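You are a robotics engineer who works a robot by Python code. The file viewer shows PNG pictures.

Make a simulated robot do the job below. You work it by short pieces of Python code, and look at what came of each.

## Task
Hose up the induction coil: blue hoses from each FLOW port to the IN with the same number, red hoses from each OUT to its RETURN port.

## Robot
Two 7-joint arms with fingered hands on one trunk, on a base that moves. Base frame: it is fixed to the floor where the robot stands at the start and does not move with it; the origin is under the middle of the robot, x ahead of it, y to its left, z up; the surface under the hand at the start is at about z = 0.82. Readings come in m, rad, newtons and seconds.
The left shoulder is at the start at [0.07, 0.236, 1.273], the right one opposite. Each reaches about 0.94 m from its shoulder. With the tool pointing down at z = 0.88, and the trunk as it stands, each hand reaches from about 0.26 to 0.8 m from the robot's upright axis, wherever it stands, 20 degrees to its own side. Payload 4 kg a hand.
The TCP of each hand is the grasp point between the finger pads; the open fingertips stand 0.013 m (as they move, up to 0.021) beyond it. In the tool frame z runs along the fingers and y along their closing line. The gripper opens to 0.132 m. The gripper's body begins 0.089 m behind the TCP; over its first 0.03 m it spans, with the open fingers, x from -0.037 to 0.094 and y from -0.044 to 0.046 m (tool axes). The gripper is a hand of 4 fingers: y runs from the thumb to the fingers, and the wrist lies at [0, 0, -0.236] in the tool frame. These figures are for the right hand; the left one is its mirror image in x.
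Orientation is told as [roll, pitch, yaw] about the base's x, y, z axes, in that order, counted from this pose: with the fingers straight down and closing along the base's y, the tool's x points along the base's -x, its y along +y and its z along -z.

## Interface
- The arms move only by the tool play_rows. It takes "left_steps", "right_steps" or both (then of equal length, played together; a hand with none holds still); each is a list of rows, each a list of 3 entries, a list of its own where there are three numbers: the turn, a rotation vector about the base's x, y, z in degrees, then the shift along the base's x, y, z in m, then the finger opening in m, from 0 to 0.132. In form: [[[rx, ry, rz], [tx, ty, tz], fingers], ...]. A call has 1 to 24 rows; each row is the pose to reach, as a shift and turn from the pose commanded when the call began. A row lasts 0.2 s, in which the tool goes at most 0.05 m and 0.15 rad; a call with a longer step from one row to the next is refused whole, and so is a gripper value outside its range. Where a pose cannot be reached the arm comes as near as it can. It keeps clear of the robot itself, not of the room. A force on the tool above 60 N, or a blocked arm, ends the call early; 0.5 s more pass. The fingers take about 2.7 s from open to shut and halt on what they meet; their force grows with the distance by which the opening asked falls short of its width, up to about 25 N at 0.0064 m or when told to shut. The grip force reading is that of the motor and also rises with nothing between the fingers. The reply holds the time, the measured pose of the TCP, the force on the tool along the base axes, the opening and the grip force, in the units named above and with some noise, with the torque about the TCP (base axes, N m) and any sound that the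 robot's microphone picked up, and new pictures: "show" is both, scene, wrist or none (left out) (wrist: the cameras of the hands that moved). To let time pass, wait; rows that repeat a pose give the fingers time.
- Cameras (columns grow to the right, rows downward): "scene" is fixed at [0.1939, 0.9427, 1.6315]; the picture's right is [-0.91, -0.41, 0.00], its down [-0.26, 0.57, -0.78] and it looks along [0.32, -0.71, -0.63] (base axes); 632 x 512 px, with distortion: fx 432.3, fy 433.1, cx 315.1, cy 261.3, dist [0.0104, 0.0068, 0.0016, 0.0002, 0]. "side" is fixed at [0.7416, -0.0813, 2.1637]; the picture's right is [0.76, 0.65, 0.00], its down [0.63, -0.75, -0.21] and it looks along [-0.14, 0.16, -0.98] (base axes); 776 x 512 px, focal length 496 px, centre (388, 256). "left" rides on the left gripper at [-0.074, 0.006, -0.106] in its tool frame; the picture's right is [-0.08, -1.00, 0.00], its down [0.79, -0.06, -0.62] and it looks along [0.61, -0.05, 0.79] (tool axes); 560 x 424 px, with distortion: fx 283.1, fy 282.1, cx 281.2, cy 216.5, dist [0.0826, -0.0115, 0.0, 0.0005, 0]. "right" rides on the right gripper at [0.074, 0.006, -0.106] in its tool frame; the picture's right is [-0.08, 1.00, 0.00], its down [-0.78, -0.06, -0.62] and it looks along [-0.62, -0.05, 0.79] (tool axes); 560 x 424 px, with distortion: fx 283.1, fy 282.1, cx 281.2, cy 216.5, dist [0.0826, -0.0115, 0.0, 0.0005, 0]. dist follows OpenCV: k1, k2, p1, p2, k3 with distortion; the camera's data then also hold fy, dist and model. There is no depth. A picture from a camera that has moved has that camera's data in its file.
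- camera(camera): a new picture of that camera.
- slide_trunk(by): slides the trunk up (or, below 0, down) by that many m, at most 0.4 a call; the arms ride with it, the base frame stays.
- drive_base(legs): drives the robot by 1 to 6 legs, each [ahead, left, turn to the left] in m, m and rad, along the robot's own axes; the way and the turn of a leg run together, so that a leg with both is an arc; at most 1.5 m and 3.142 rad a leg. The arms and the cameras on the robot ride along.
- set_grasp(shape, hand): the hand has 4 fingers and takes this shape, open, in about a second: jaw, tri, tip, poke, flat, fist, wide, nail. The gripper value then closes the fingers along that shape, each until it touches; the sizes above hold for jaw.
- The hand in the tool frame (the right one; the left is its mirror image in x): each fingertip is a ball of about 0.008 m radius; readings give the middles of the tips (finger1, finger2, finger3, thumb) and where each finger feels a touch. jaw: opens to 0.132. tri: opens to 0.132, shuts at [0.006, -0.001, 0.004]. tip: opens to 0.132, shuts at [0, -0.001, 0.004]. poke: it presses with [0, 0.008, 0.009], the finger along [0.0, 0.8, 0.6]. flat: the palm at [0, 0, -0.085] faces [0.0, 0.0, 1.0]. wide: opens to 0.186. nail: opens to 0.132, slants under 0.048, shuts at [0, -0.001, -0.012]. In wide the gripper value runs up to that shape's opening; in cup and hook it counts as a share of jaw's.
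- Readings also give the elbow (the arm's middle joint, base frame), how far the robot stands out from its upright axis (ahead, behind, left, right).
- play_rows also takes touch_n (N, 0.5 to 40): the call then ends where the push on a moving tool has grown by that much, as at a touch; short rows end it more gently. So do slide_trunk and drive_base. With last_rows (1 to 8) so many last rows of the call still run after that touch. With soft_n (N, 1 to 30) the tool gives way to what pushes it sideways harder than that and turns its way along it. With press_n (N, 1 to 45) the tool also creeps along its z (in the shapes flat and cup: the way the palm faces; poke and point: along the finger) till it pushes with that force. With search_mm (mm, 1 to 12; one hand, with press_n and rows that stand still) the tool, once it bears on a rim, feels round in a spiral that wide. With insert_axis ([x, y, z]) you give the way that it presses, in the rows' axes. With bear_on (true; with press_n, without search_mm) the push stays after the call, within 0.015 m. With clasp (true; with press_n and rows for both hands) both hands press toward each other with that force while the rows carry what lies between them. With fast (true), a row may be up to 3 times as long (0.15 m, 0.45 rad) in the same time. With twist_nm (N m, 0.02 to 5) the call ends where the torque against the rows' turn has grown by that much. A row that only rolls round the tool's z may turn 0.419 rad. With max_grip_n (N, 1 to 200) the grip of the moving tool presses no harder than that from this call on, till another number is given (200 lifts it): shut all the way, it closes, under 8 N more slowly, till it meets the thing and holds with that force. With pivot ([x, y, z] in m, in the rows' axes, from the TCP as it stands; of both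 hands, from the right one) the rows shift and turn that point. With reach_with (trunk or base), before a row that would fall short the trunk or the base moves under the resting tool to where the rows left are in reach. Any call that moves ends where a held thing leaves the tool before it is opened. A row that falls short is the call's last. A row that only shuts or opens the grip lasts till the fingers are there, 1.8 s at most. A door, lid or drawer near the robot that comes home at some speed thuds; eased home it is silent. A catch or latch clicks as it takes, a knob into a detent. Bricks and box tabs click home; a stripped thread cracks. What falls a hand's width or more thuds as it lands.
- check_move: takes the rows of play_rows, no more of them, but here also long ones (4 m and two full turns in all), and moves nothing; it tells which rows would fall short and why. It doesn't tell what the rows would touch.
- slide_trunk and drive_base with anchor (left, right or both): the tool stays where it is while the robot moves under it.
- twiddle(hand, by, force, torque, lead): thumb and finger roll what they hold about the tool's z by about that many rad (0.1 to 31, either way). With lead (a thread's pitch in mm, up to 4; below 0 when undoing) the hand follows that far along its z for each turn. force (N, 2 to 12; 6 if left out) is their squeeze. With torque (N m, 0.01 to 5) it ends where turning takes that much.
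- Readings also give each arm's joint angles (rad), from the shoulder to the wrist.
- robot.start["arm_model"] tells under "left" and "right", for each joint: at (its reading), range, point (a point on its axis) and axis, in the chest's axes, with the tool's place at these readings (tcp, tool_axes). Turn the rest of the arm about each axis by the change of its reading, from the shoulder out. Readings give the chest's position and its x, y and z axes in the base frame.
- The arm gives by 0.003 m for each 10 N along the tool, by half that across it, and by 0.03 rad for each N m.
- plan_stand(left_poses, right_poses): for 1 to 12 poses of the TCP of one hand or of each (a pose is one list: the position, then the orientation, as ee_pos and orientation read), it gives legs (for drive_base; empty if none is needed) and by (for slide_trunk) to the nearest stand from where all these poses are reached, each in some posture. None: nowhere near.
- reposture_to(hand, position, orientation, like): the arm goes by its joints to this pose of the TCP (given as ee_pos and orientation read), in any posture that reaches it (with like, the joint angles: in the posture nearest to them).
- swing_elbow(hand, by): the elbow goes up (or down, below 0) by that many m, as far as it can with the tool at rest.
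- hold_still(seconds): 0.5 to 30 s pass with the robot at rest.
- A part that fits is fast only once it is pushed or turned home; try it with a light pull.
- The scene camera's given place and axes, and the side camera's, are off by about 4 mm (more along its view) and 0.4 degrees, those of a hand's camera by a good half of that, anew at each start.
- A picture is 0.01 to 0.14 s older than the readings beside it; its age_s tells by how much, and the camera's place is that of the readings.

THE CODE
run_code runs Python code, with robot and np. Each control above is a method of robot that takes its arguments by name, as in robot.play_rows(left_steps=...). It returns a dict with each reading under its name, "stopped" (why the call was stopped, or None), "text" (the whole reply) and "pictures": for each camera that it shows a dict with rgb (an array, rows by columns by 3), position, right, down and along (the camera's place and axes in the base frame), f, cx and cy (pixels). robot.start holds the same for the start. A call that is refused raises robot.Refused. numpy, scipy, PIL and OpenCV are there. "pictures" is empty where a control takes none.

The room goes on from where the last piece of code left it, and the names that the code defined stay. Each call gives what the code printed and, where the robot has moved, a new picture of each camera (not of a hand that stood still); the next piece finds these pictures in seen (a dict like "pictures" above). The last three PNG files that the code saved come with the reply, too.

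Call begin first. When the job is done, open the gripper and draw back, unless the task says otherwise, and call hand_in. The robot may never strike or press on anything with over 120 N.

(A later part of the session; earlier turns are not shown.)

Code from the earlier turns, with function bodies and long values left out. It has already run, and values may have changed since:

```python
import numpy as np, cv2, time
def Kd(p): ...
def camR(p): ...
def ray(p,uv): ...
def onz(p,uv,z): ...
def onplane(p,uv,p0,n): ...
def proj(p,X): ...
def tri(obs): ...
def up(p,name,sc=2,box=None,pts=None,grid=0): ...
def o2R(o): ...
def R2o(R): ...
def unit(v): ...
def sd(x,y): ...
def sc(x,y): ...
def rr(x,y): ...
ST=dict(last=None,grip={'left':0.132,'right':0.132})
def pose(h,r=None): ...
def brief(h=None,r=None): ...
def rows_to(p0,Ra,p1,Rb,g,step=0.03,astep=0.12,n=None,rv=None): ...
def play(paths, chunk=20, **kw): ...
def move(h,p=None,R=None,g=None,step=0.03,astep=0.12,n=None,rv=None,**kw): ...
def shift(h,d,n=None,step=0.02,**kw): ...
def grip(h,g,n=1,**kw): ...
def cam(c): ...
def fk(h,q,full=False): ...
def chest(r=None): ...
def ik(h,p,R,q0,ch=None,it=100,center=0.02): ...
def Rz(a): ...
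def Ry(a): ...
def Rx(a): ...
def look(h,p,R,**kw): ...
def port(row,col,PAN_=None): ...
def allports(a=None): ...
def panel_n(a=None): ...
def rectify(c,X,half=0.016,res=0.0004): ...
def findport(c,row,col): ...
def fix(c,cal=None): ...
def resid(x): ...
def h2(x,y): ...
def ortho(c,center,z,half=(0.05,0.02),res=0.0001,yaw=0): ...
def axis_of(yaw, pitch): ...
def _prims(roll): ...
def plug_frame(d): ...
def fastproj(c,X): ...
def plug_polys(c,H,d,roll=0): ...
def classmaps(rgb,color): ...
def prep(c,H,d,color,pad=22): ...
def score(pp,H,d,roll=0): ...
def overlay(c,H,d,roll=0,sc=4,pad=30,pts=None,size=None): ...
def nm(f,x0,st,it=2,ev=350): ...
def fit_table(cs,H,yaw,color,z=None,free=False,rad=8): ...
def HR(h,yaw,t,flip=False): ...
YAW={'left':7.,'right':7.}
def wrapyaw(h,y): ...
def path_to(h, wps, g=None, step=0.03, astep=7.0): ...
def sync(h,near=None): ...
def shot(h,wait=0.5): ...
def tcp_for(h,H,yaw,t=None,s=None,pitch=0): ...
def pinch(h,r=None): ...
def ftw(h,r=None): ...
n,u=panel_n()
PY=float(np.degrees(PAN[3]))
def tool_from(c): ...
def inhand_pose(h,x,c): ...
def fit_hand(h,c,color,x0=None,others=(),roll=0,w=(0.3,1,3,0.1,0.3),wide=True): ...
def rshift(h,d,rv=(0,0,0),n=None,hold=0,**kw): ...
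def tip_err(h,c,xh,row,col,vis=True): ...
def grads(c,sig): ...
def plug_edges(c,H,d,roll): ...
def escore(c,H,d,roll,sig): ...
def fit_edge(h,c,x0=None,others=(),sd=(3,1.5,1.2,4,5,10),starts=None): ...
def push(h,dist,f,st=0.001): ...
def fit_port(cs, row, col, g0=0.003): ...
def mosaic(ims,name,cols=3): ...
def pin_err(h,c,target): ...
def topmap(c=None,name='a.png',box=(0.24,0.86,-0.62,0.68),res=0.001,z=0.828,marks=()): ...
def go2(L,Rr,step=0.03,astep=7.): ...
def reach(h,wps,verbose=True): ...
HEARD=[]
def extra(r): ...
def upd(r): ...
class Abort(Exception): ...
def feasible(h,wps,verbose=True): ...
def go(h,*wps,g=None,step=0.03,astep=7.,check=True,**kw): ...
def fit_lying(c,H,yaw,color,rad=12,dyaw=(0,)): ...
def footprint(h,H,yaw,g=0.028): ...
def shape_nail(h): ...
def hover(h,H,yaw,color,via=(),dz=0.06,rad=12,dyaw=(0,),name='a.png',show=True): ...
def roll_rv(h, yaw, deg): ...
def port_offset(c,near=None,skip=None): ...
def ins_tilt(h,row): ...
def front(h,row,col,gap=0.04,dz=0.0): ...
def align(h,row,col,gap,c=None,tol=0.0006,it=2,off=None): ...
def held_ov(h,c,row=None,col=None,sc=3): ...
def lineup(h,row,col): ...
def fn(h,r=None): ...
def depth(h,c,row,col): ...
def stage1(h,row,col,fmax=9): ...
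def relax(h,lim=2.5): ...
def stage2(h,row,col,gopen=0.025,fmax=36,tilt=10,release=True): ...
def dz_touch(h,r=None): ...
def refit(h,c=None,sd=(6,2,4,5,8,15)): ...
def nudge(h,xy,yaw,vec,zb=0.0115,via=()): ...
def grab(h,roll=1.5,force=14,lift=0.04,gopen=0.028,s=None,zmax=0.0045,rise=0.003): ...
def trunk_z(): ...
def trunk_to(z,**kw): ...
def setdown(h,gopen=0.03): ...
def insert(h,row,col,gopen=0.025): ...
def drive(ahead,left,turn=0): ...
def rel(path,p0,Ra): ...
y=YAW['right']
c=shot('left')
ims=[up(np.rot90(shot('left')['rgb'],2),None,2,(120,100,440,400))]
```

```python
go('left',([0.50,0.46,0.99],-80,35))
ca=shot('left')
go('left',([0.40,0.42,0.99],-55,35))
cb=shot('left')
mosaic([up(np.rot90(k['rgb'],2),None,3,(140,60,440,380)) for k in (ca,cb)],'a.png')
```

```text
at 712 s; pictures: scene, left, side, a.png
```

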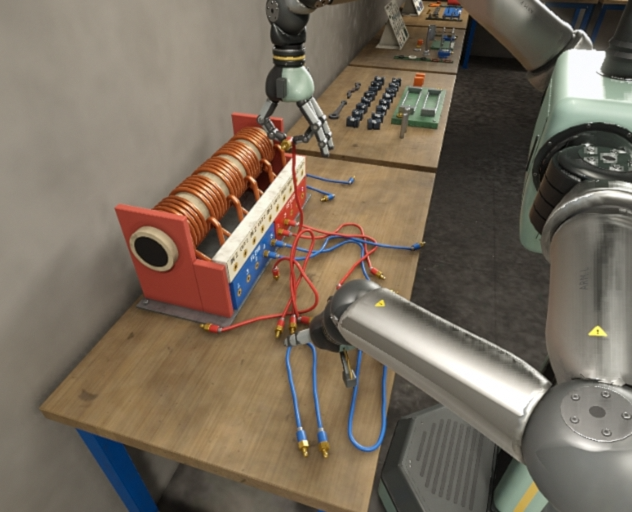

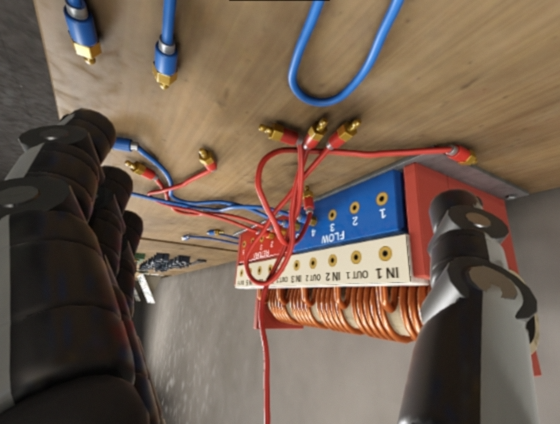

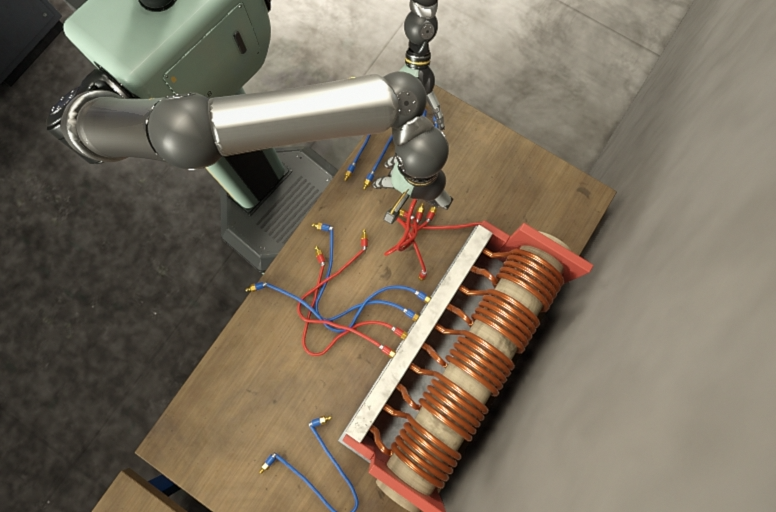

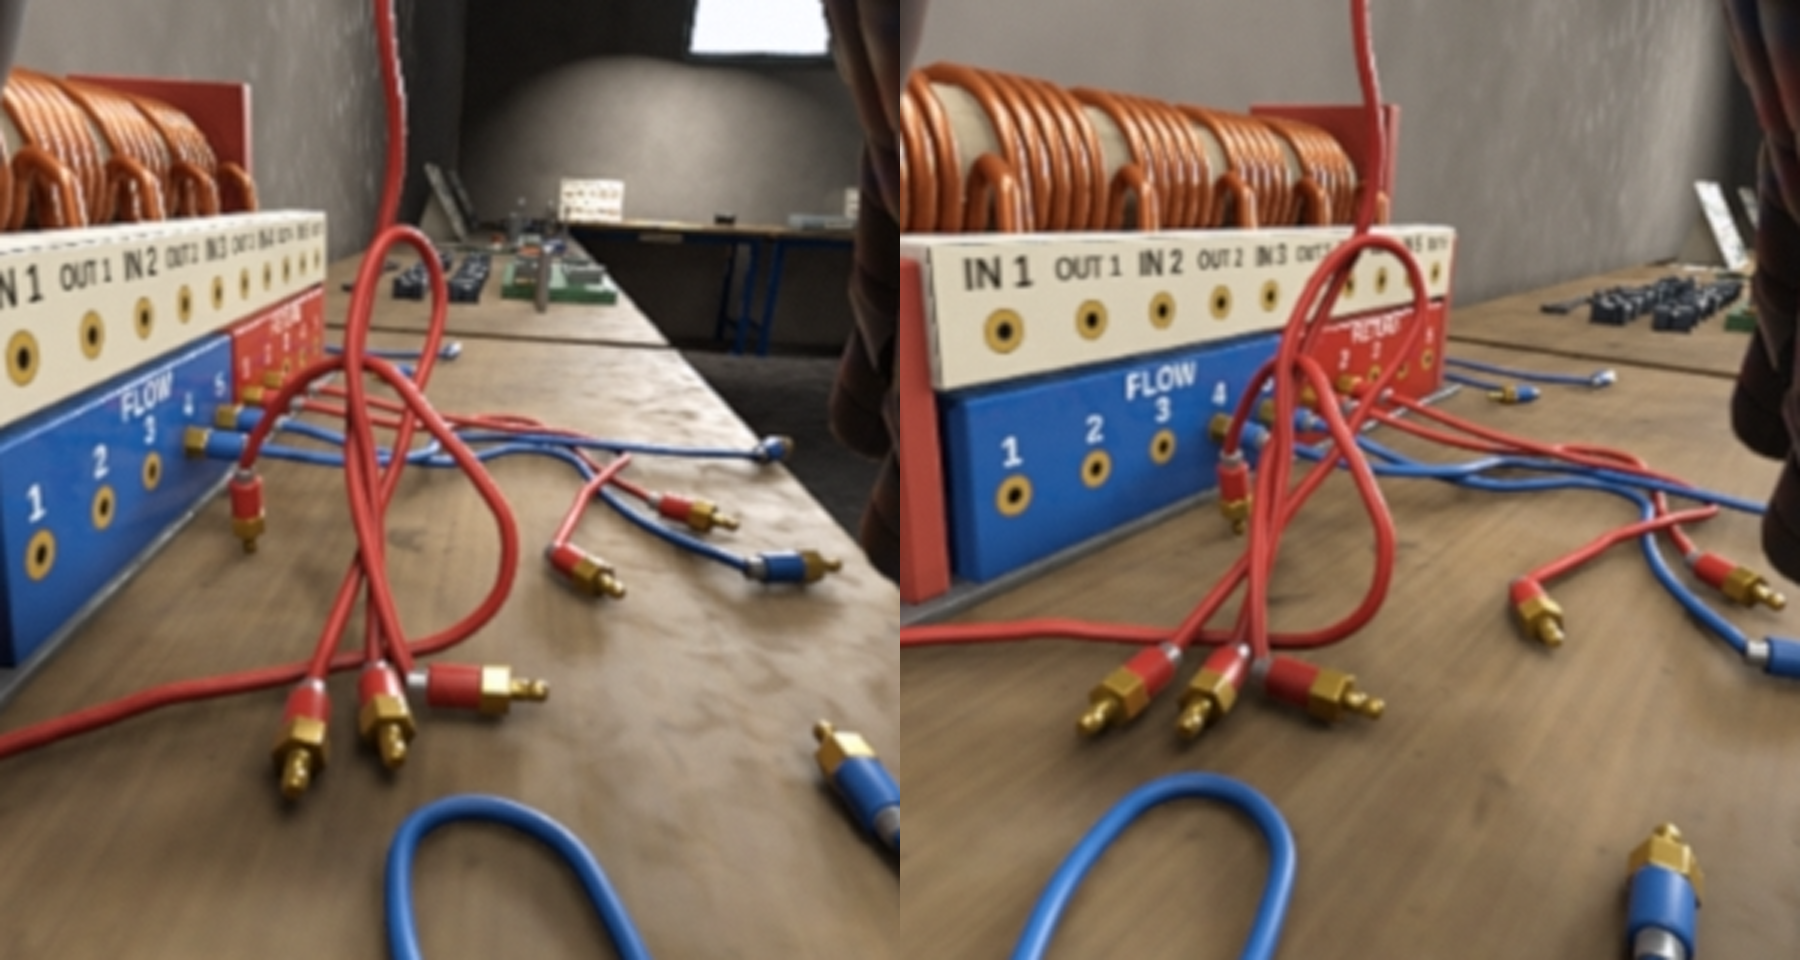

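```python
def view(h='left',sc=2,box=(120,40,460,400)): return up(np.rot90(shot(h)['rgb'],2),None,sc,box)
go('left',([0.46,0.50,0.99],-70,35))
ims=[]
r=upd(robot.slide_trunk(by=0.045,anchor='left'));extra(r);ims.append(view());print(ST['last']['right_mean force'])
r=upd(robot.slide_trunk(by=0.045,anchor='left'));extra(r);ims.append(view());print(ST['last']['right_mean force']);refit('right')
mosaic(ims,'a.png')
```

```text
[0.17, -0.03, -1.17]
[-0.44, -0.3, -0.89]
 xh [29.8 -0.  -6.4 -0.3  3.1 -0.8] e 112 dz -6.2 w 0.0106
at 719 s; pictures: scene, right, left, side, a.png
```

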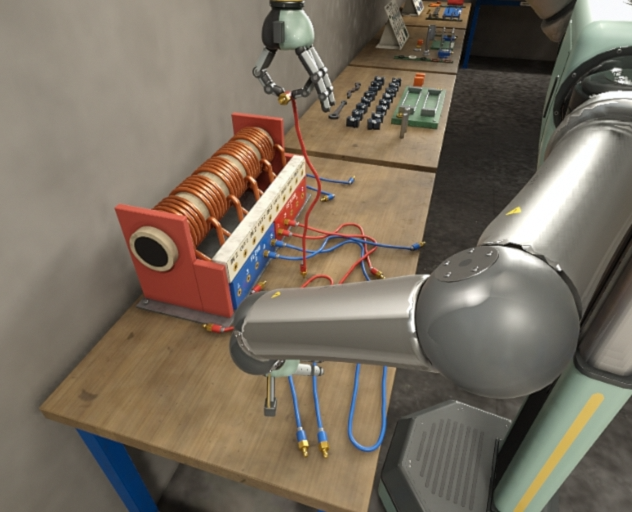

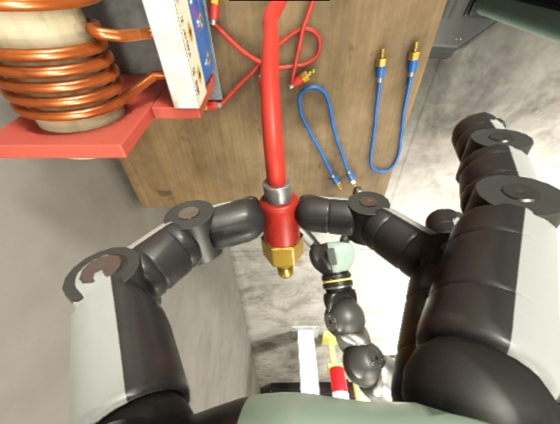

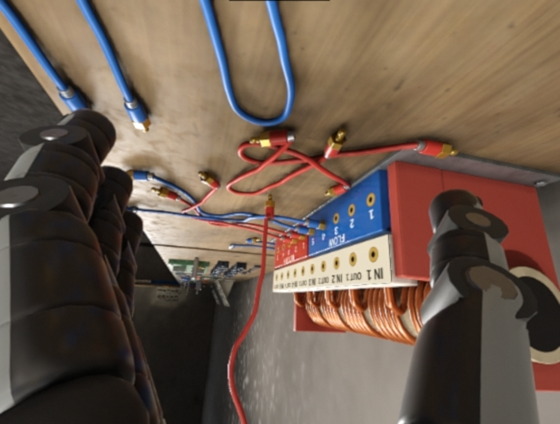

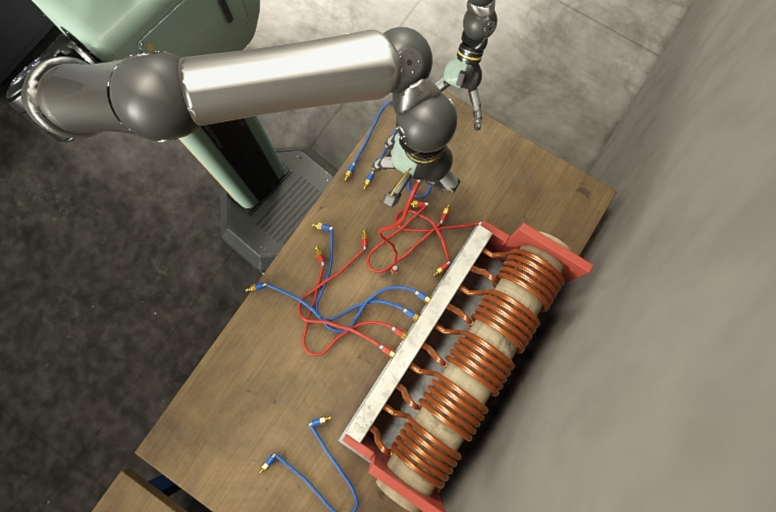

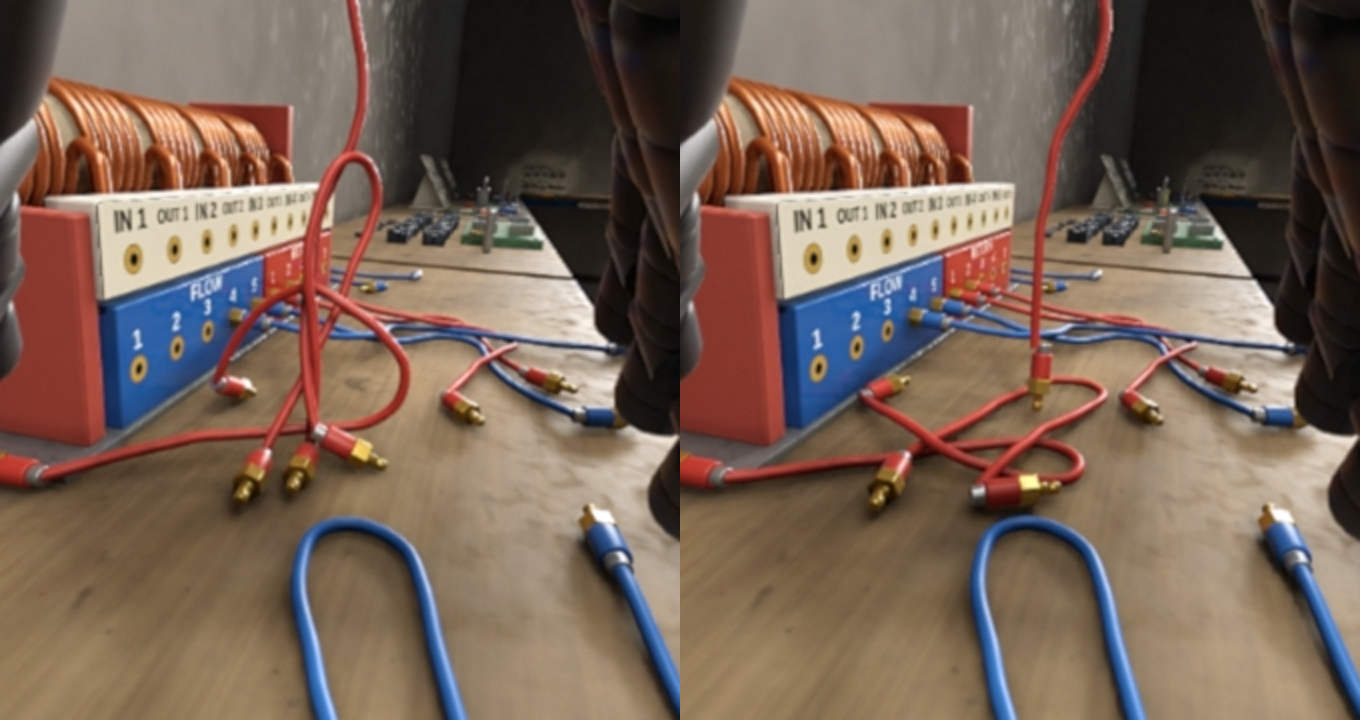

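```python
lib17=r'''
OTHER={'left':'right','right':'left'}
def drive(ahead,left,turn=0):
    r=upd(robot.drive_base(legs=[[ahead,left,turn]]));extra(r);print('base',r['robot x, y, heading'])
    for h in('left','right'):sync(h)
def base_to(y,x=0.0):
    b=ST['last']['robot x, y, heading'];drive(x-b[0],y-b[1],0)
def arc(h,P,Q,y0,y1,t=3,trunk_end=-0.04):
    # hose hangs over P; ends with the TCP at Q (x,y,z)
    P=np.array([P[0],P[1],0.82]);Q=np.array(Q,float);d=Q-P;L=np.hypot(*d[:2]);e=np.r_[d[:2]/L,0];thq=np.arctan2(L,d[2]);rq=np.linalg.norm(d);w=[]
    for f in (0.12,0.3,0.5,0.7,0.85,1.0):
        th=thq*f;r=0.51+(rq-0.51)*f**2;w.append((P+e*r*np.sin(th)+[0,0,r*np.cos(th)],y0+(y1-y0)*f,t))
    go(h,*w[:4],step=0.02)
    trunk_to(trunk_end,anchor='both')
    go(h,*w[4:],step=0.02)
'''
open('lib17.py','w').write(lib17); exec(lib17)
go('right',([0.57,0.17,1.395],90,8),([0.54,0.0,1.395],70,8),step=0.015)
go('left',([0.48,0.52,1.05],-50,20))
base_to(0.0)
go('right',([0.50,-0.49,1.385],60,10),step=0.015);upd(robot.hold_still(seconds=1.5))
arc('right',(0.48,-0.53),(0.645,-0.125,0.92),60,PY)
go('right',front('right',0,7,0.03,0.03),step=0.02);refit('right');brief()
```

```text
base [0.0046, -0.0047, 0.002]
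SHORT right ['row 5, 6 (row 5: joint 3, 5 at its end (1 is at the shoulder); short by 0.008 m and 0.0 rad; another posture of the arm reaches the last pose; with reach_with the robot looks for a place from which the rows are in reach)']
Traceback (most recent call last):
  File "code70", line 22, in <module>
    go('right',([0.50,-0.49,1.385],60,10),step=0.015);upd(robot.hold_still(seconds=1.5))
    ~~^^^^^^^^^^^^^^^^^^^^^^^^^^^^^^^^^^^^^^^^^^^^^^^
Abort: path
at 730 s; pictures: scene, right, left, side
```

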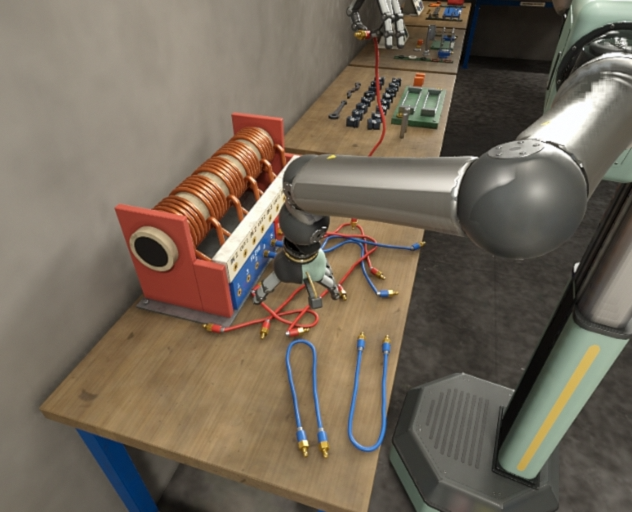

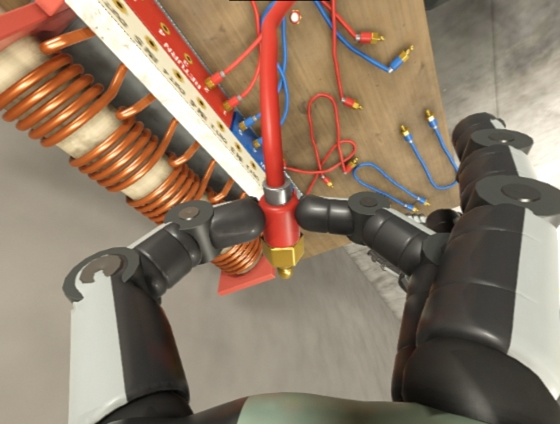

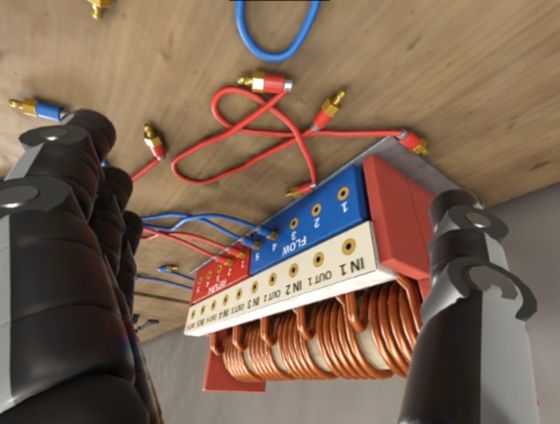

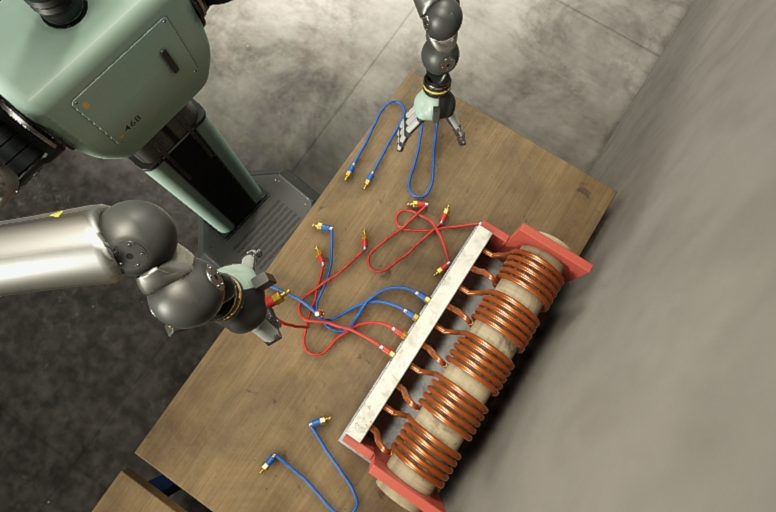

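```python
go('right',([0.54,-0.25,1.385],30,15),([0.52,-0.52,1.35],0,22),step=0.015);upd(robot.hold_still(seconds=1.5))
go('right',([0.53,-0.46,1.32],10,18),([0.565,-0.36,1.28],30,12),([0.61,-0.24,1.19],30,6),([0.635,-0.16,1.07],20,3),step=0.02)
trunk_to(-0.04,anchor='both')
go('right',([0.65,-0.125,0.93],PY,3),front('right',0,7,0.03,0.03),step=0.02);refit('right');brief()
```

```text
xh [30.1 -0.7 -6.   0.1  1.  -2.1] e 74 dz -6.0 w 0.0103
left p [0.4804, 0.3856, 1.0516] o [ -0.1  20.  129.7] F [-0.8, -0.6, -0.6] T [-0.01, 0.0, 0.02] w 0.1319 gf 0.1 q [ 2.17  1.4  -1.87  1.96 -1.46  0.31 -0.26]
right p [0.6721, -0.1172, 0.8921] o [ 0.2 -1.9  7.3] F [0.8, 0.4, -0.6] T [-0.01, -0.02, 0.0] w 0.0103 gf 14.3 q [ 1.78  0.14 -2.18  1.03 -1.12  0.44  0.82]
at 756 s; pictures: scene, right, side
```

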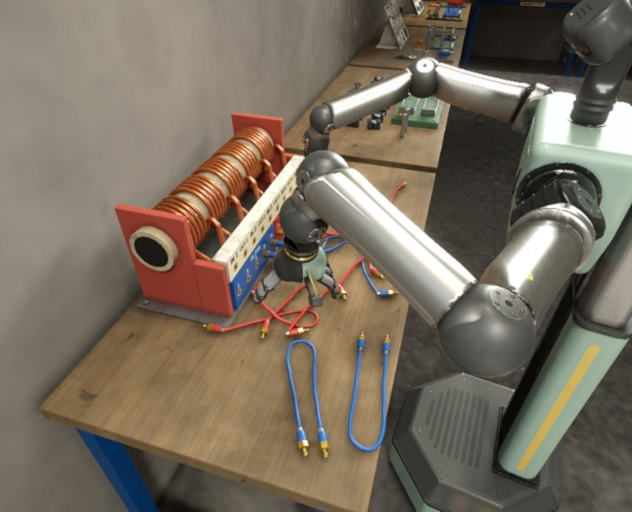

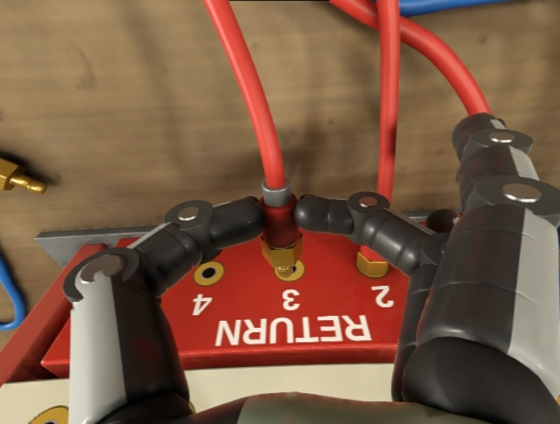

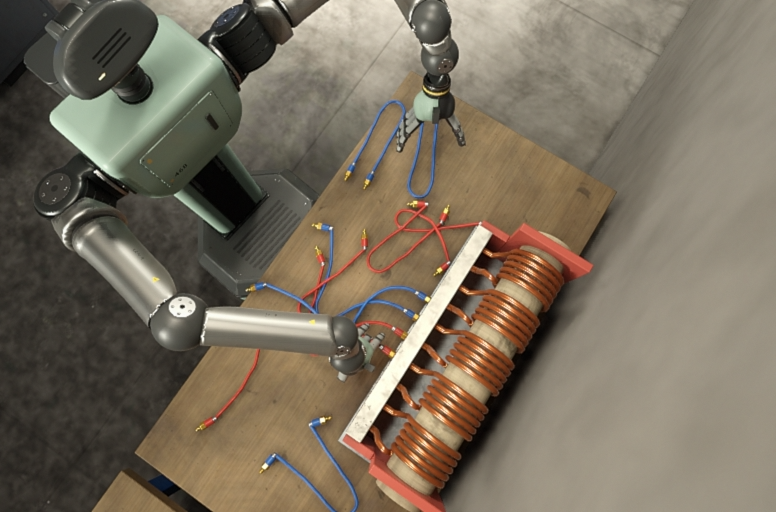

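```python
def insert(h,row,col,gopen=0.024):
    lineup(h,row,col);stage1(h,row,col);stage2(h,row,col,gopen);sync(h)
insert('right',0,7)
go('right',([0.60,-0.50,1.05],0,15));trunk_to(0,anchor='both')
topmap(None,'a.png')
```

```text
xh [30.2 -0.7 -6.  -0.9  2.3 -0.4] e 66 dz -6.0 w 0.0103
 aligned 0.016 [-0.3  0.3  0.3] ang 0.5 off [-0.1  0.9 -1.1] 1
 xh [29.9 -0.6 -5.7 -0.4  0.9  0.6] e 69 dz -5.8 w 0.0103
 aligned 0.004 [-1.5 -0.5  1.5] ang 0.2 off [-0.1  0.9 -1.2] 0
 stage1 [(2.6, 0.5), (5.2, 1.3), (7.2, 4.7), (8.3, 7.3), (11.2, 5.0)] [11.2 -0.4 -0.5] [-5.2, -1.9, 0.3]
 released: gap,yaw,pitch [ 7.  -0.5  3. ]
 stage2 [(55.1, 0.8), (55.3, 11.1), (52.7, 21.8), (52.9, 29.0), (52.8, 36.5)] [None, None, None, [-0.0053, -0.0064, -0.0034]]
 after: snap False gap,yaw,pitch [-1.  -0.5  4.4]
Traceback (most recent call last):
  File "code72", line 4, in <module>
    insert('right',0,7)
    ~~~~~~^^^^^^^^^^^^^
  File "code72", line 3, in insert
    lineup(h,row,col);stage1(h,row,col);stage2(h,row,col,gopen);sync(h)
                                        ~~~~~~^^^^^^^^^^^^^^^^^
Abort: no snap
at 784 s; pictures: scene, right, side, b.png
```

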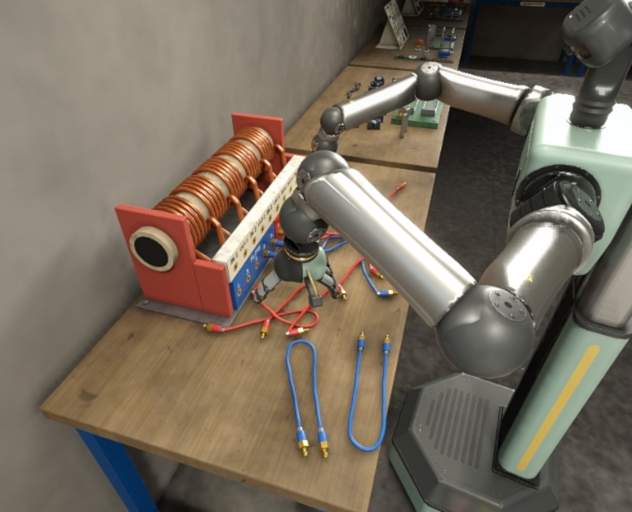

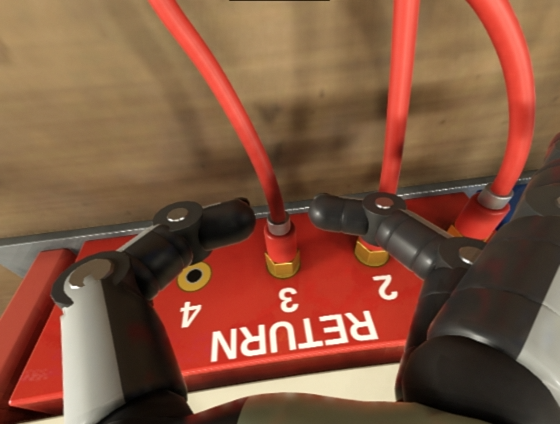

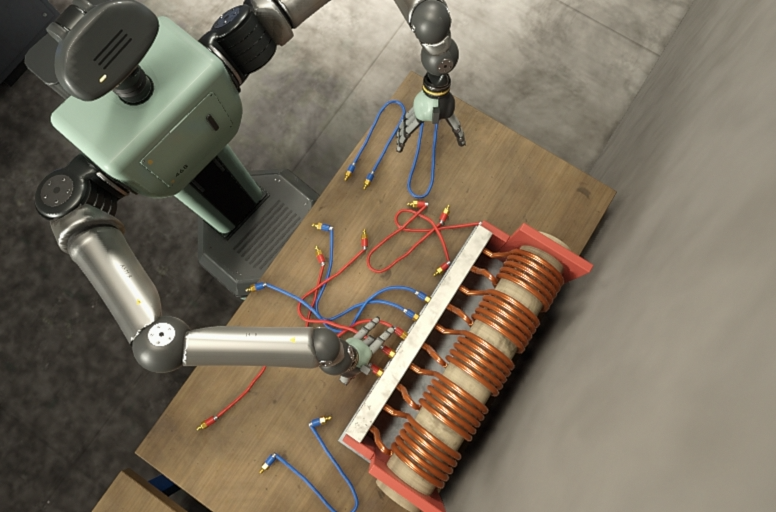

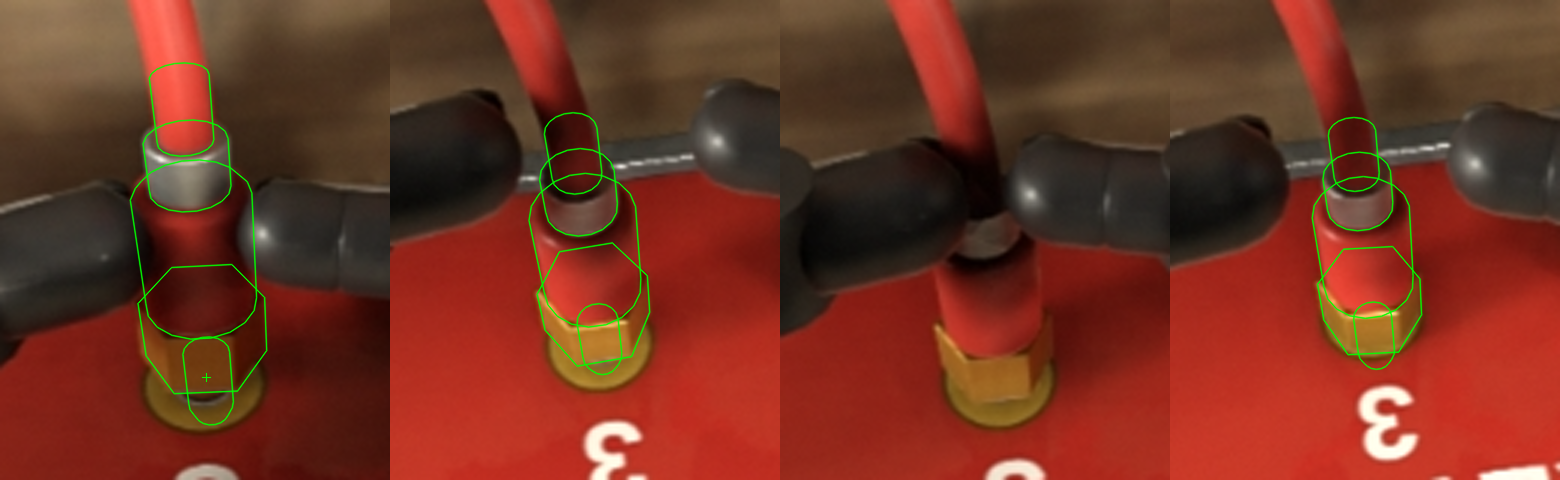

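```python
print(HEARD)
rshift('right',-n*0.01+[0,0,0.05]);c=shot('right')
for col in (5,6,7): print(col,np.round(fit_port([c],0,col)[0][0],1))
up(c,'a.png',5,(240,140,480,260))
```

```text
[(323.0, 'snap'), (503.7, 'snap'), (652.4, 'snap'), (781.5, 'snap')]
5 [-1.4 -1.8  1.2 24.   0.1  0.2]
6 [  2.9   1.4  -1.5 -23.8   0.   -0.2]
7 [-1.2 -0.3  5.   2.6  0.1  0.1]
at 786 s; pictures: scene, right, side, a.png
```

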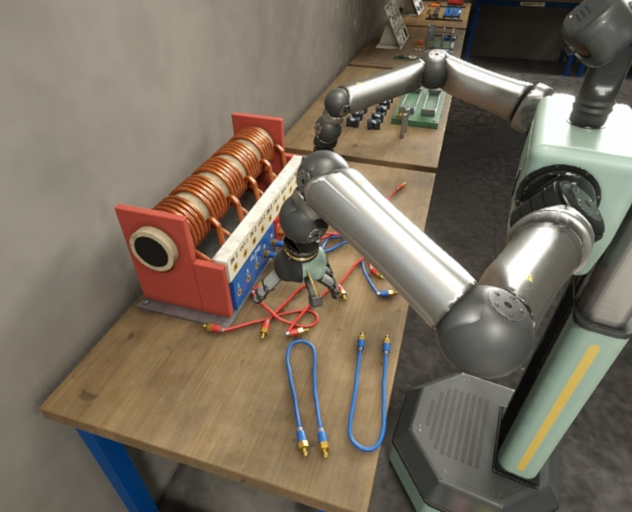

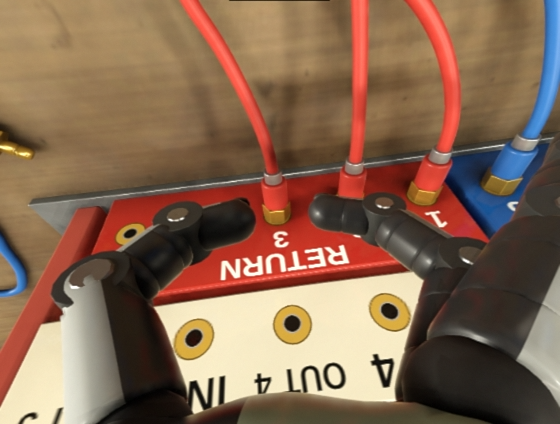

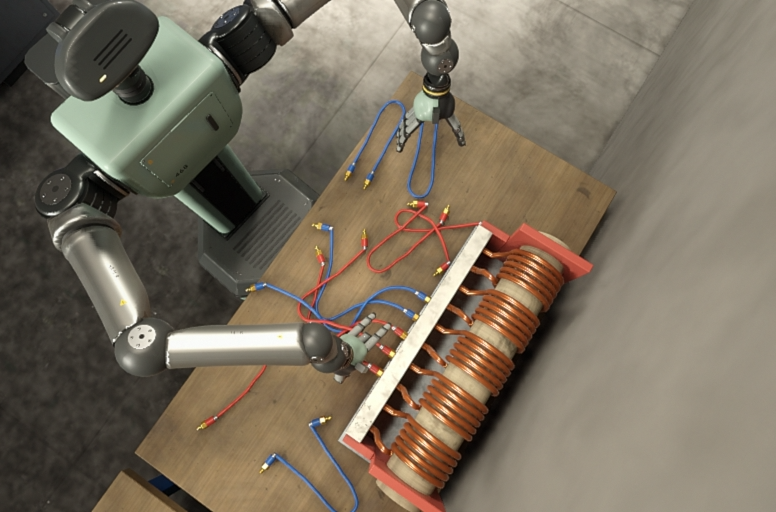

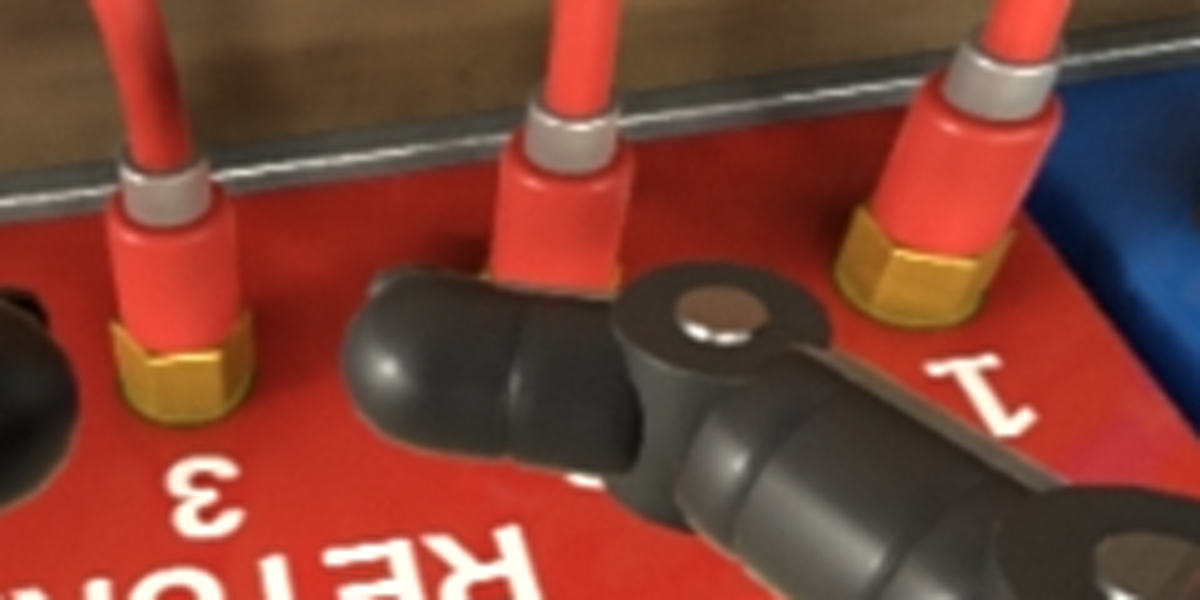

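```python
import os, glob
fs=sorted(glob.glob('lib*.py'),key=lambda s:(len(s),s))
import re
print([(f,os.path.getsize(f)) for f in fs])
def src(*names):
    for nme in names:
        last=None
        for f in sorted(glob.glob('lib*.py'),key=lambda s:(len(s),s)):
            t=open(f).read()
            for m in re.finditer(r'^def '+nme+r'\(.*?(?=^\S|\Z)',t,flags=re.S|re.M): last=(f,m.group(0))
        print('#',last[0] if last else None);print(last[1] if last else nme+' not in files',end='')
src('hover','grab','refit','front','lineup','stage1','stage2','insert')
```

```text
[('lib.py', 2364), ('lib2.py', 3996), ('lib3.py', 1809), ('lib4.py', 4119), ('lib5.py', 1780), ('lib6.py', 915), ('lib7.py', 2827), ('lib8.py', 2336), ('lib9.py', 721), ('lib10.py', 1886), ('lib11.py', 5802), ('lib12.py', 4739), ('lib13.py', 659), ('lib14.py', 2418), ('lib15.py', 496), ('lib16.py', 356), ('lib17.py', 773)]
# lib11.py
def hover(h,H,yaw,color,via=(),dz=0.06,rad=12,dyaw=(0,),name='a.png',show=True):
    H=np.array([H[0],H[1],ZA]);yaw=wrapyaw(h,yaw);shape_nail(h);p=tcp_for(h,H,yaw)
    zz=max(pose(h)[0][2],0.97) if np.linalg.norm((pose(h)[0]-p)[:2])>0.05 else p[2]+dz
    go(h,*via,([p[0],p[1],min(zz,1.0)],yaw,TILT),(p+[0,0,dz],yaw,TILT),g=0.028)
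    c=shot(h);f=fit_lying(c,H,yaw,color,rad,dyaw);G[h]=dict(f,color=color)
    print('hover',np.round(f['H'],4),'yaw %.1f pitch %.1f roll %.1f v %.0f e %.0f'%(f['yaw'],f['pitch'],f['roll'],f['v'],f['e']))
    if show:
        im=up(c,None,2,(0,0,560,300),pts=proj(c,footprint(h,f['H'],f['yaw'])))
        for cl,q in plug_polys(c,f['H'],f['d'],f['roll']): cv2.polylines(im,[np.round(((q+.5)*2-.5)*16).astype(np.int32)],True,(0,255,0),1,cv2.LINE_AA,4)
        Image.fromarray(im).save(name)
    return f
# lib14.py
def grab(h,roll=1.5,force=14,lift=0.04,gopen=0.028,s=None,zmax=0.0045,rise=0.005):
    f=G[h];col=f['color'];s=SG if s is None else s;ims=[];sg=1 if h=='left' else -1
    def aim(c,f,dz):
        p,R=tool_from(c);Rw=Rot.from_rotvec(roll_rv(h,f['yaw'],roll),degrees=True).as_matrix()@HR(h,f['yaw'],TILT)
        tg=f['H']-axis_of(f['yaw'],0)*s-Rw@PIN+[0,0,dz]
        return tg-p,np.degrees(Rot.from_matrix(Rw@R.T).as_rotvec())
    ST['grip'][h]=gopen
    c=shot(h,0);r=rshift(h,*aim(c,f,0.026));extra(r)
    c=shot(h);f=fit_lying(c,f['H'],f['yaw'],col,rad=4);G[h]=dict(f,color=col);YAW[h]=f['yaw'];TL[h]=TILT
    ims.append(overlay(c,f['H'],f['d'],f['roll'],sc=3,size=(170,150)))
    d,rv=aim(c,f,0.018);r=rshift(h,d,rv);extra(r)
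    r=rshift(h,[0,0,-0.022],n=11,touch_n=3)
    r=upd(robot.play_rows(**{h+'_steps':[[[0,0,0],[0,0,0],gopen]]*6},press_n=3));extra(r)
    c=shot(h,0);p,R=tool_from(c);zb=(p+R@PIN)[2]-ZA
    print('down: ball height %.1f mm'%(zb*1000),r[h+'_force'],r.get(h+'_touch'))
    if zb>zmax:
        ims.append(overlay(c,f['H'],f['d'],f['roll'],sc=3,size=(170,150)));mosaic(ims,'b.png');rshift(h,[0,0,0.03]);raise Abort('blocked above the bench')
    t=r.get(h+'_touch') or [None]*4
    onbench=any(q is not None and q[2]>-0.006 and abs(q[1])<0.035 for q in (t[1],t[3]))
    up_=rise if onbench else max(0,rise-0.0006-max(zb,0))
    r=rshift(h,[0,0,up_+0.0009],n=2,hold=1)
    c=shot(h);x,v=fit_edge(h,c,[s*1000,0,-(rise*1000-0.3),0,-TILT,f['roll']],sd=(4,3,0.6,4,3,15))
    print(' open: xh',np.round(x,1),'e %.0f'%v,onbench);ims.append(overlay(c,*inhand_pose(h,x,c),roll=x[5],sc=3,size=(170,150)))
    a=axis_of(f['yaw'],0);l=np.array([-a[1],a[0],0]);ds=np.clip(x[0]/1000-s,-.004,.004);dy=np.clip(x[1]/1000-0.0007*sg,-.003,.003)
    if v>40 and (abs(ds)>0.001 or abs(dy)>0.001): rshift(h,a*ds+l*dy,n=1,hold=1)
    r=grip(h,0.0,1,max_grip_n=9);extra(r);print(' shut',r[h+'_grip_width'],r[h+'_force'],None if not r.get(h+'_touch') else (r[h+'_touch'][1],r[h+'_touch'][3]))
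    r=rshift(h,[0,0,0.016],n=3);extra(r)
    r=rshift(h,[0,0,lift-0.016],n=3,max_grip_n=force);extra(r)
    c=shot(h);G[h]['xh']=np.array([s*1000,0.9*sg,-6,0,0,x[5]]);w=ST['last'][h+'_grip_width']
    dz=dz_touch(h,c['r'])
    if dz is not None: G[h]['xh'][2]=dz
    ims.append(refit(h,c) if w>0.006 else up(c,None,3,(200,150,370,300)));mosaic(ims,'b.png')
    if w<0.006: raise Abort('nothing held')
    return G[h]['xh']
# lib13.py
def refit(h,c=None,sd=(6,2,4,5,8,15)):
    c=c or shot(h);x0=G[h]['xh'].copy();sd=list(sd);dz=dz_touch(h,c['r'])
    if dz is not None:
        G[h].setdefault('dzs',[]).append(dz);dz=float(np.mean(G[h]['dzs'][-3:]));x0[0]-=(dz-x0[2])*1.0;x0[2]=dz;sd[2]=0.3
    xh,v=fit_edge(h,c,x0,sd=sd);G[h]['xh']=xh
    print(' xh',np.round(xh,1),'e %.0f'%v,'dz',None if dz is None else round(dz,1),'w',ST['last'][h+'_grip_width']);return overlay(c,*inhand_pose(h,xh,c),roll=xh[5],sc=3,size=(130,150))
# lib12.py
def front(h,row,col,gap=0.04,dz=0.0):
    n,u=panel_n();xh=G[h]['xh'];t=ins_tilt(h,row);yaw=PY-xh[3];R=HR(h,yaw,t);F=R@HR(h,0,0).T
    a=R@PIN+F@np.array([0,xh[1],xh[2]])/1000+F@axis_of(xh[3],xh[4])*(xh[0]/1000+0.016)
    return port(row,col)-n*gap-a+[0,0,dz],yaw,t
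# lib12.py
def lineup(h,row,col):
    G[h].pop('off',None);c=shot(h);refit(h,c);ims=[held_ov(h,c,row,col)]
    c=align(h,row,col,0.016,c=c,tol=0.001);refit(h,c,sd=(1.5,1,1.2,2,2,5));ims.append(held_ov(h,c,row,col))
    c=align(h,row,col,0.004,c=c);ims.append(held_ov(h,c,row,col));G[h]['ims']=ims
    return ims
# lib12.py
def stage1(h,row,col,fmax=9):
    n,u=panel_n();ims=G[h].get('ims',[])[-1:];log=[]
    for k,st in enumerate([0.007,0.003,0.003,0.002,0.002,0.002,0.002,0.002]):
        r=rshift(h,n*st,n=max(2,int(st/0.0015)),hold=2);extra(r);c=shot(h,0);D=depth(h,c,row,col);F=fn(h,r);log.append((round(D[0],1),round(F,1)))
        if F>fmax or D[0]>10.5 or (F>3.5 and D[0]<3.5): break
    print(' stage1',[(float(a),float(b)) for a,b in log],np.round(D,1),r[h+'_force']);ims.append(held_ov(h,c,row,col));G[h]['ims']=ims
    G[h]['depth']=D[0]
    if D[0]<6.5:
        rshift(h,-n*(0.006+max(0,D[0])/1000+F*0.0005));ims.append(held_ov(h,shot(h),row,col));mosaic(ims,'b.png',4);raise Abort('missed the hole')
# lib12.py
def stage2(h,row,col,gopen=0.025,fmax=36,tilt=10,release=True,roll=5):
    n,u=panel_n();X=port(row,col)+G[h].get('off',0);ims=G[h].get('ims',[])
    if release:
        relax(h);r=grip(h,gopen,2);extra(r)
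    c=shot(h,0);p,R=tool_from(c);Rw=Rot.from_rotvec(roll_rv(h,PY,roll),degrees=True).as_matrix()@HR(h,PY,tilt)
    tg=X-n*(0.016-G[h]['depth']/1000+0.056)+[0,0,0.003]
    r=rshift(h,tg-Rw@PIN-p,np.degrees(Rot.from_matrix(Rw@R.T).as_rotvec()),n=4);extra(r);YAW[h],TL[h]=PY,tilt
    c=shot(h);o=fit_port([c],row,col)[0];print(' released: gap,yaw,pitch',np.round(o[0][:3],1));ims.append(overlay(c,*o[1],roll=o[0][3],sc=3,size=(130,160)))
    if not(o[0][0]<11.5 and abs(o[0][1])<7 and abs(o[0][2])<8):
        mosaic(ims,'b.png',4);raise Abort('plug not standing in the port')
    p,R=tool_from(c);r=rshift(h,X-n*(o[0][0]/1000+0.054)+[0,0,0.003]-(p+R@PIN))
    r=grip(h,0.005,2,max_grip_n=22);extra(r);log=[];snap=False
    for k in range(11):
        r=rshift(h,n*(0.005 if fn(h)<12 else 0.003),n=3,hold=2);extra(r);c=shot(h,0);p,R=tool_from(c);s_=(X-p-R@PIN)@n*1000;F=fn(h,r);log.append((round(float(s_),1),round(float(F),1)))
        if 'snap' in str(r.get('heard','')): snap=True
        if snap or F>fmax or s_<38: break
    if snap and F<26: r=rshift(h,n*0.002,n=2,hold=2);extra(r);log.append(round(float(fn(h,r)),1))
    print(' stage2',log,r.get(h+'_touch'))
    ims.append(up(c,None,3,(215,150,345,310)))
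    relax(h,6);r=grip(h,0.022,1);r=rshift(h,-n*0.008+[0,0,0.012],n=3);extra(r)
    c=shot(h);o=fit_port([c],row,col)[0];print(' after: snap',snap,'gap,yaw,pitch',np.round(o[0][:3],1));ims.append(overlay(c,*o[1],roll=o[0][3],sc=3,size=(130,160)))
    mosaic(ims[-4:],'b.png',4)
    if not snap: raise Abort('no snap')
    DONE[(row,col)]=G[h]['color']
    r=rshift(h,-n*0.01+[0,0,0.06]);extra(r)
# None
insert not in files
at 786 s; pictures: none, as the robot has not moved
```

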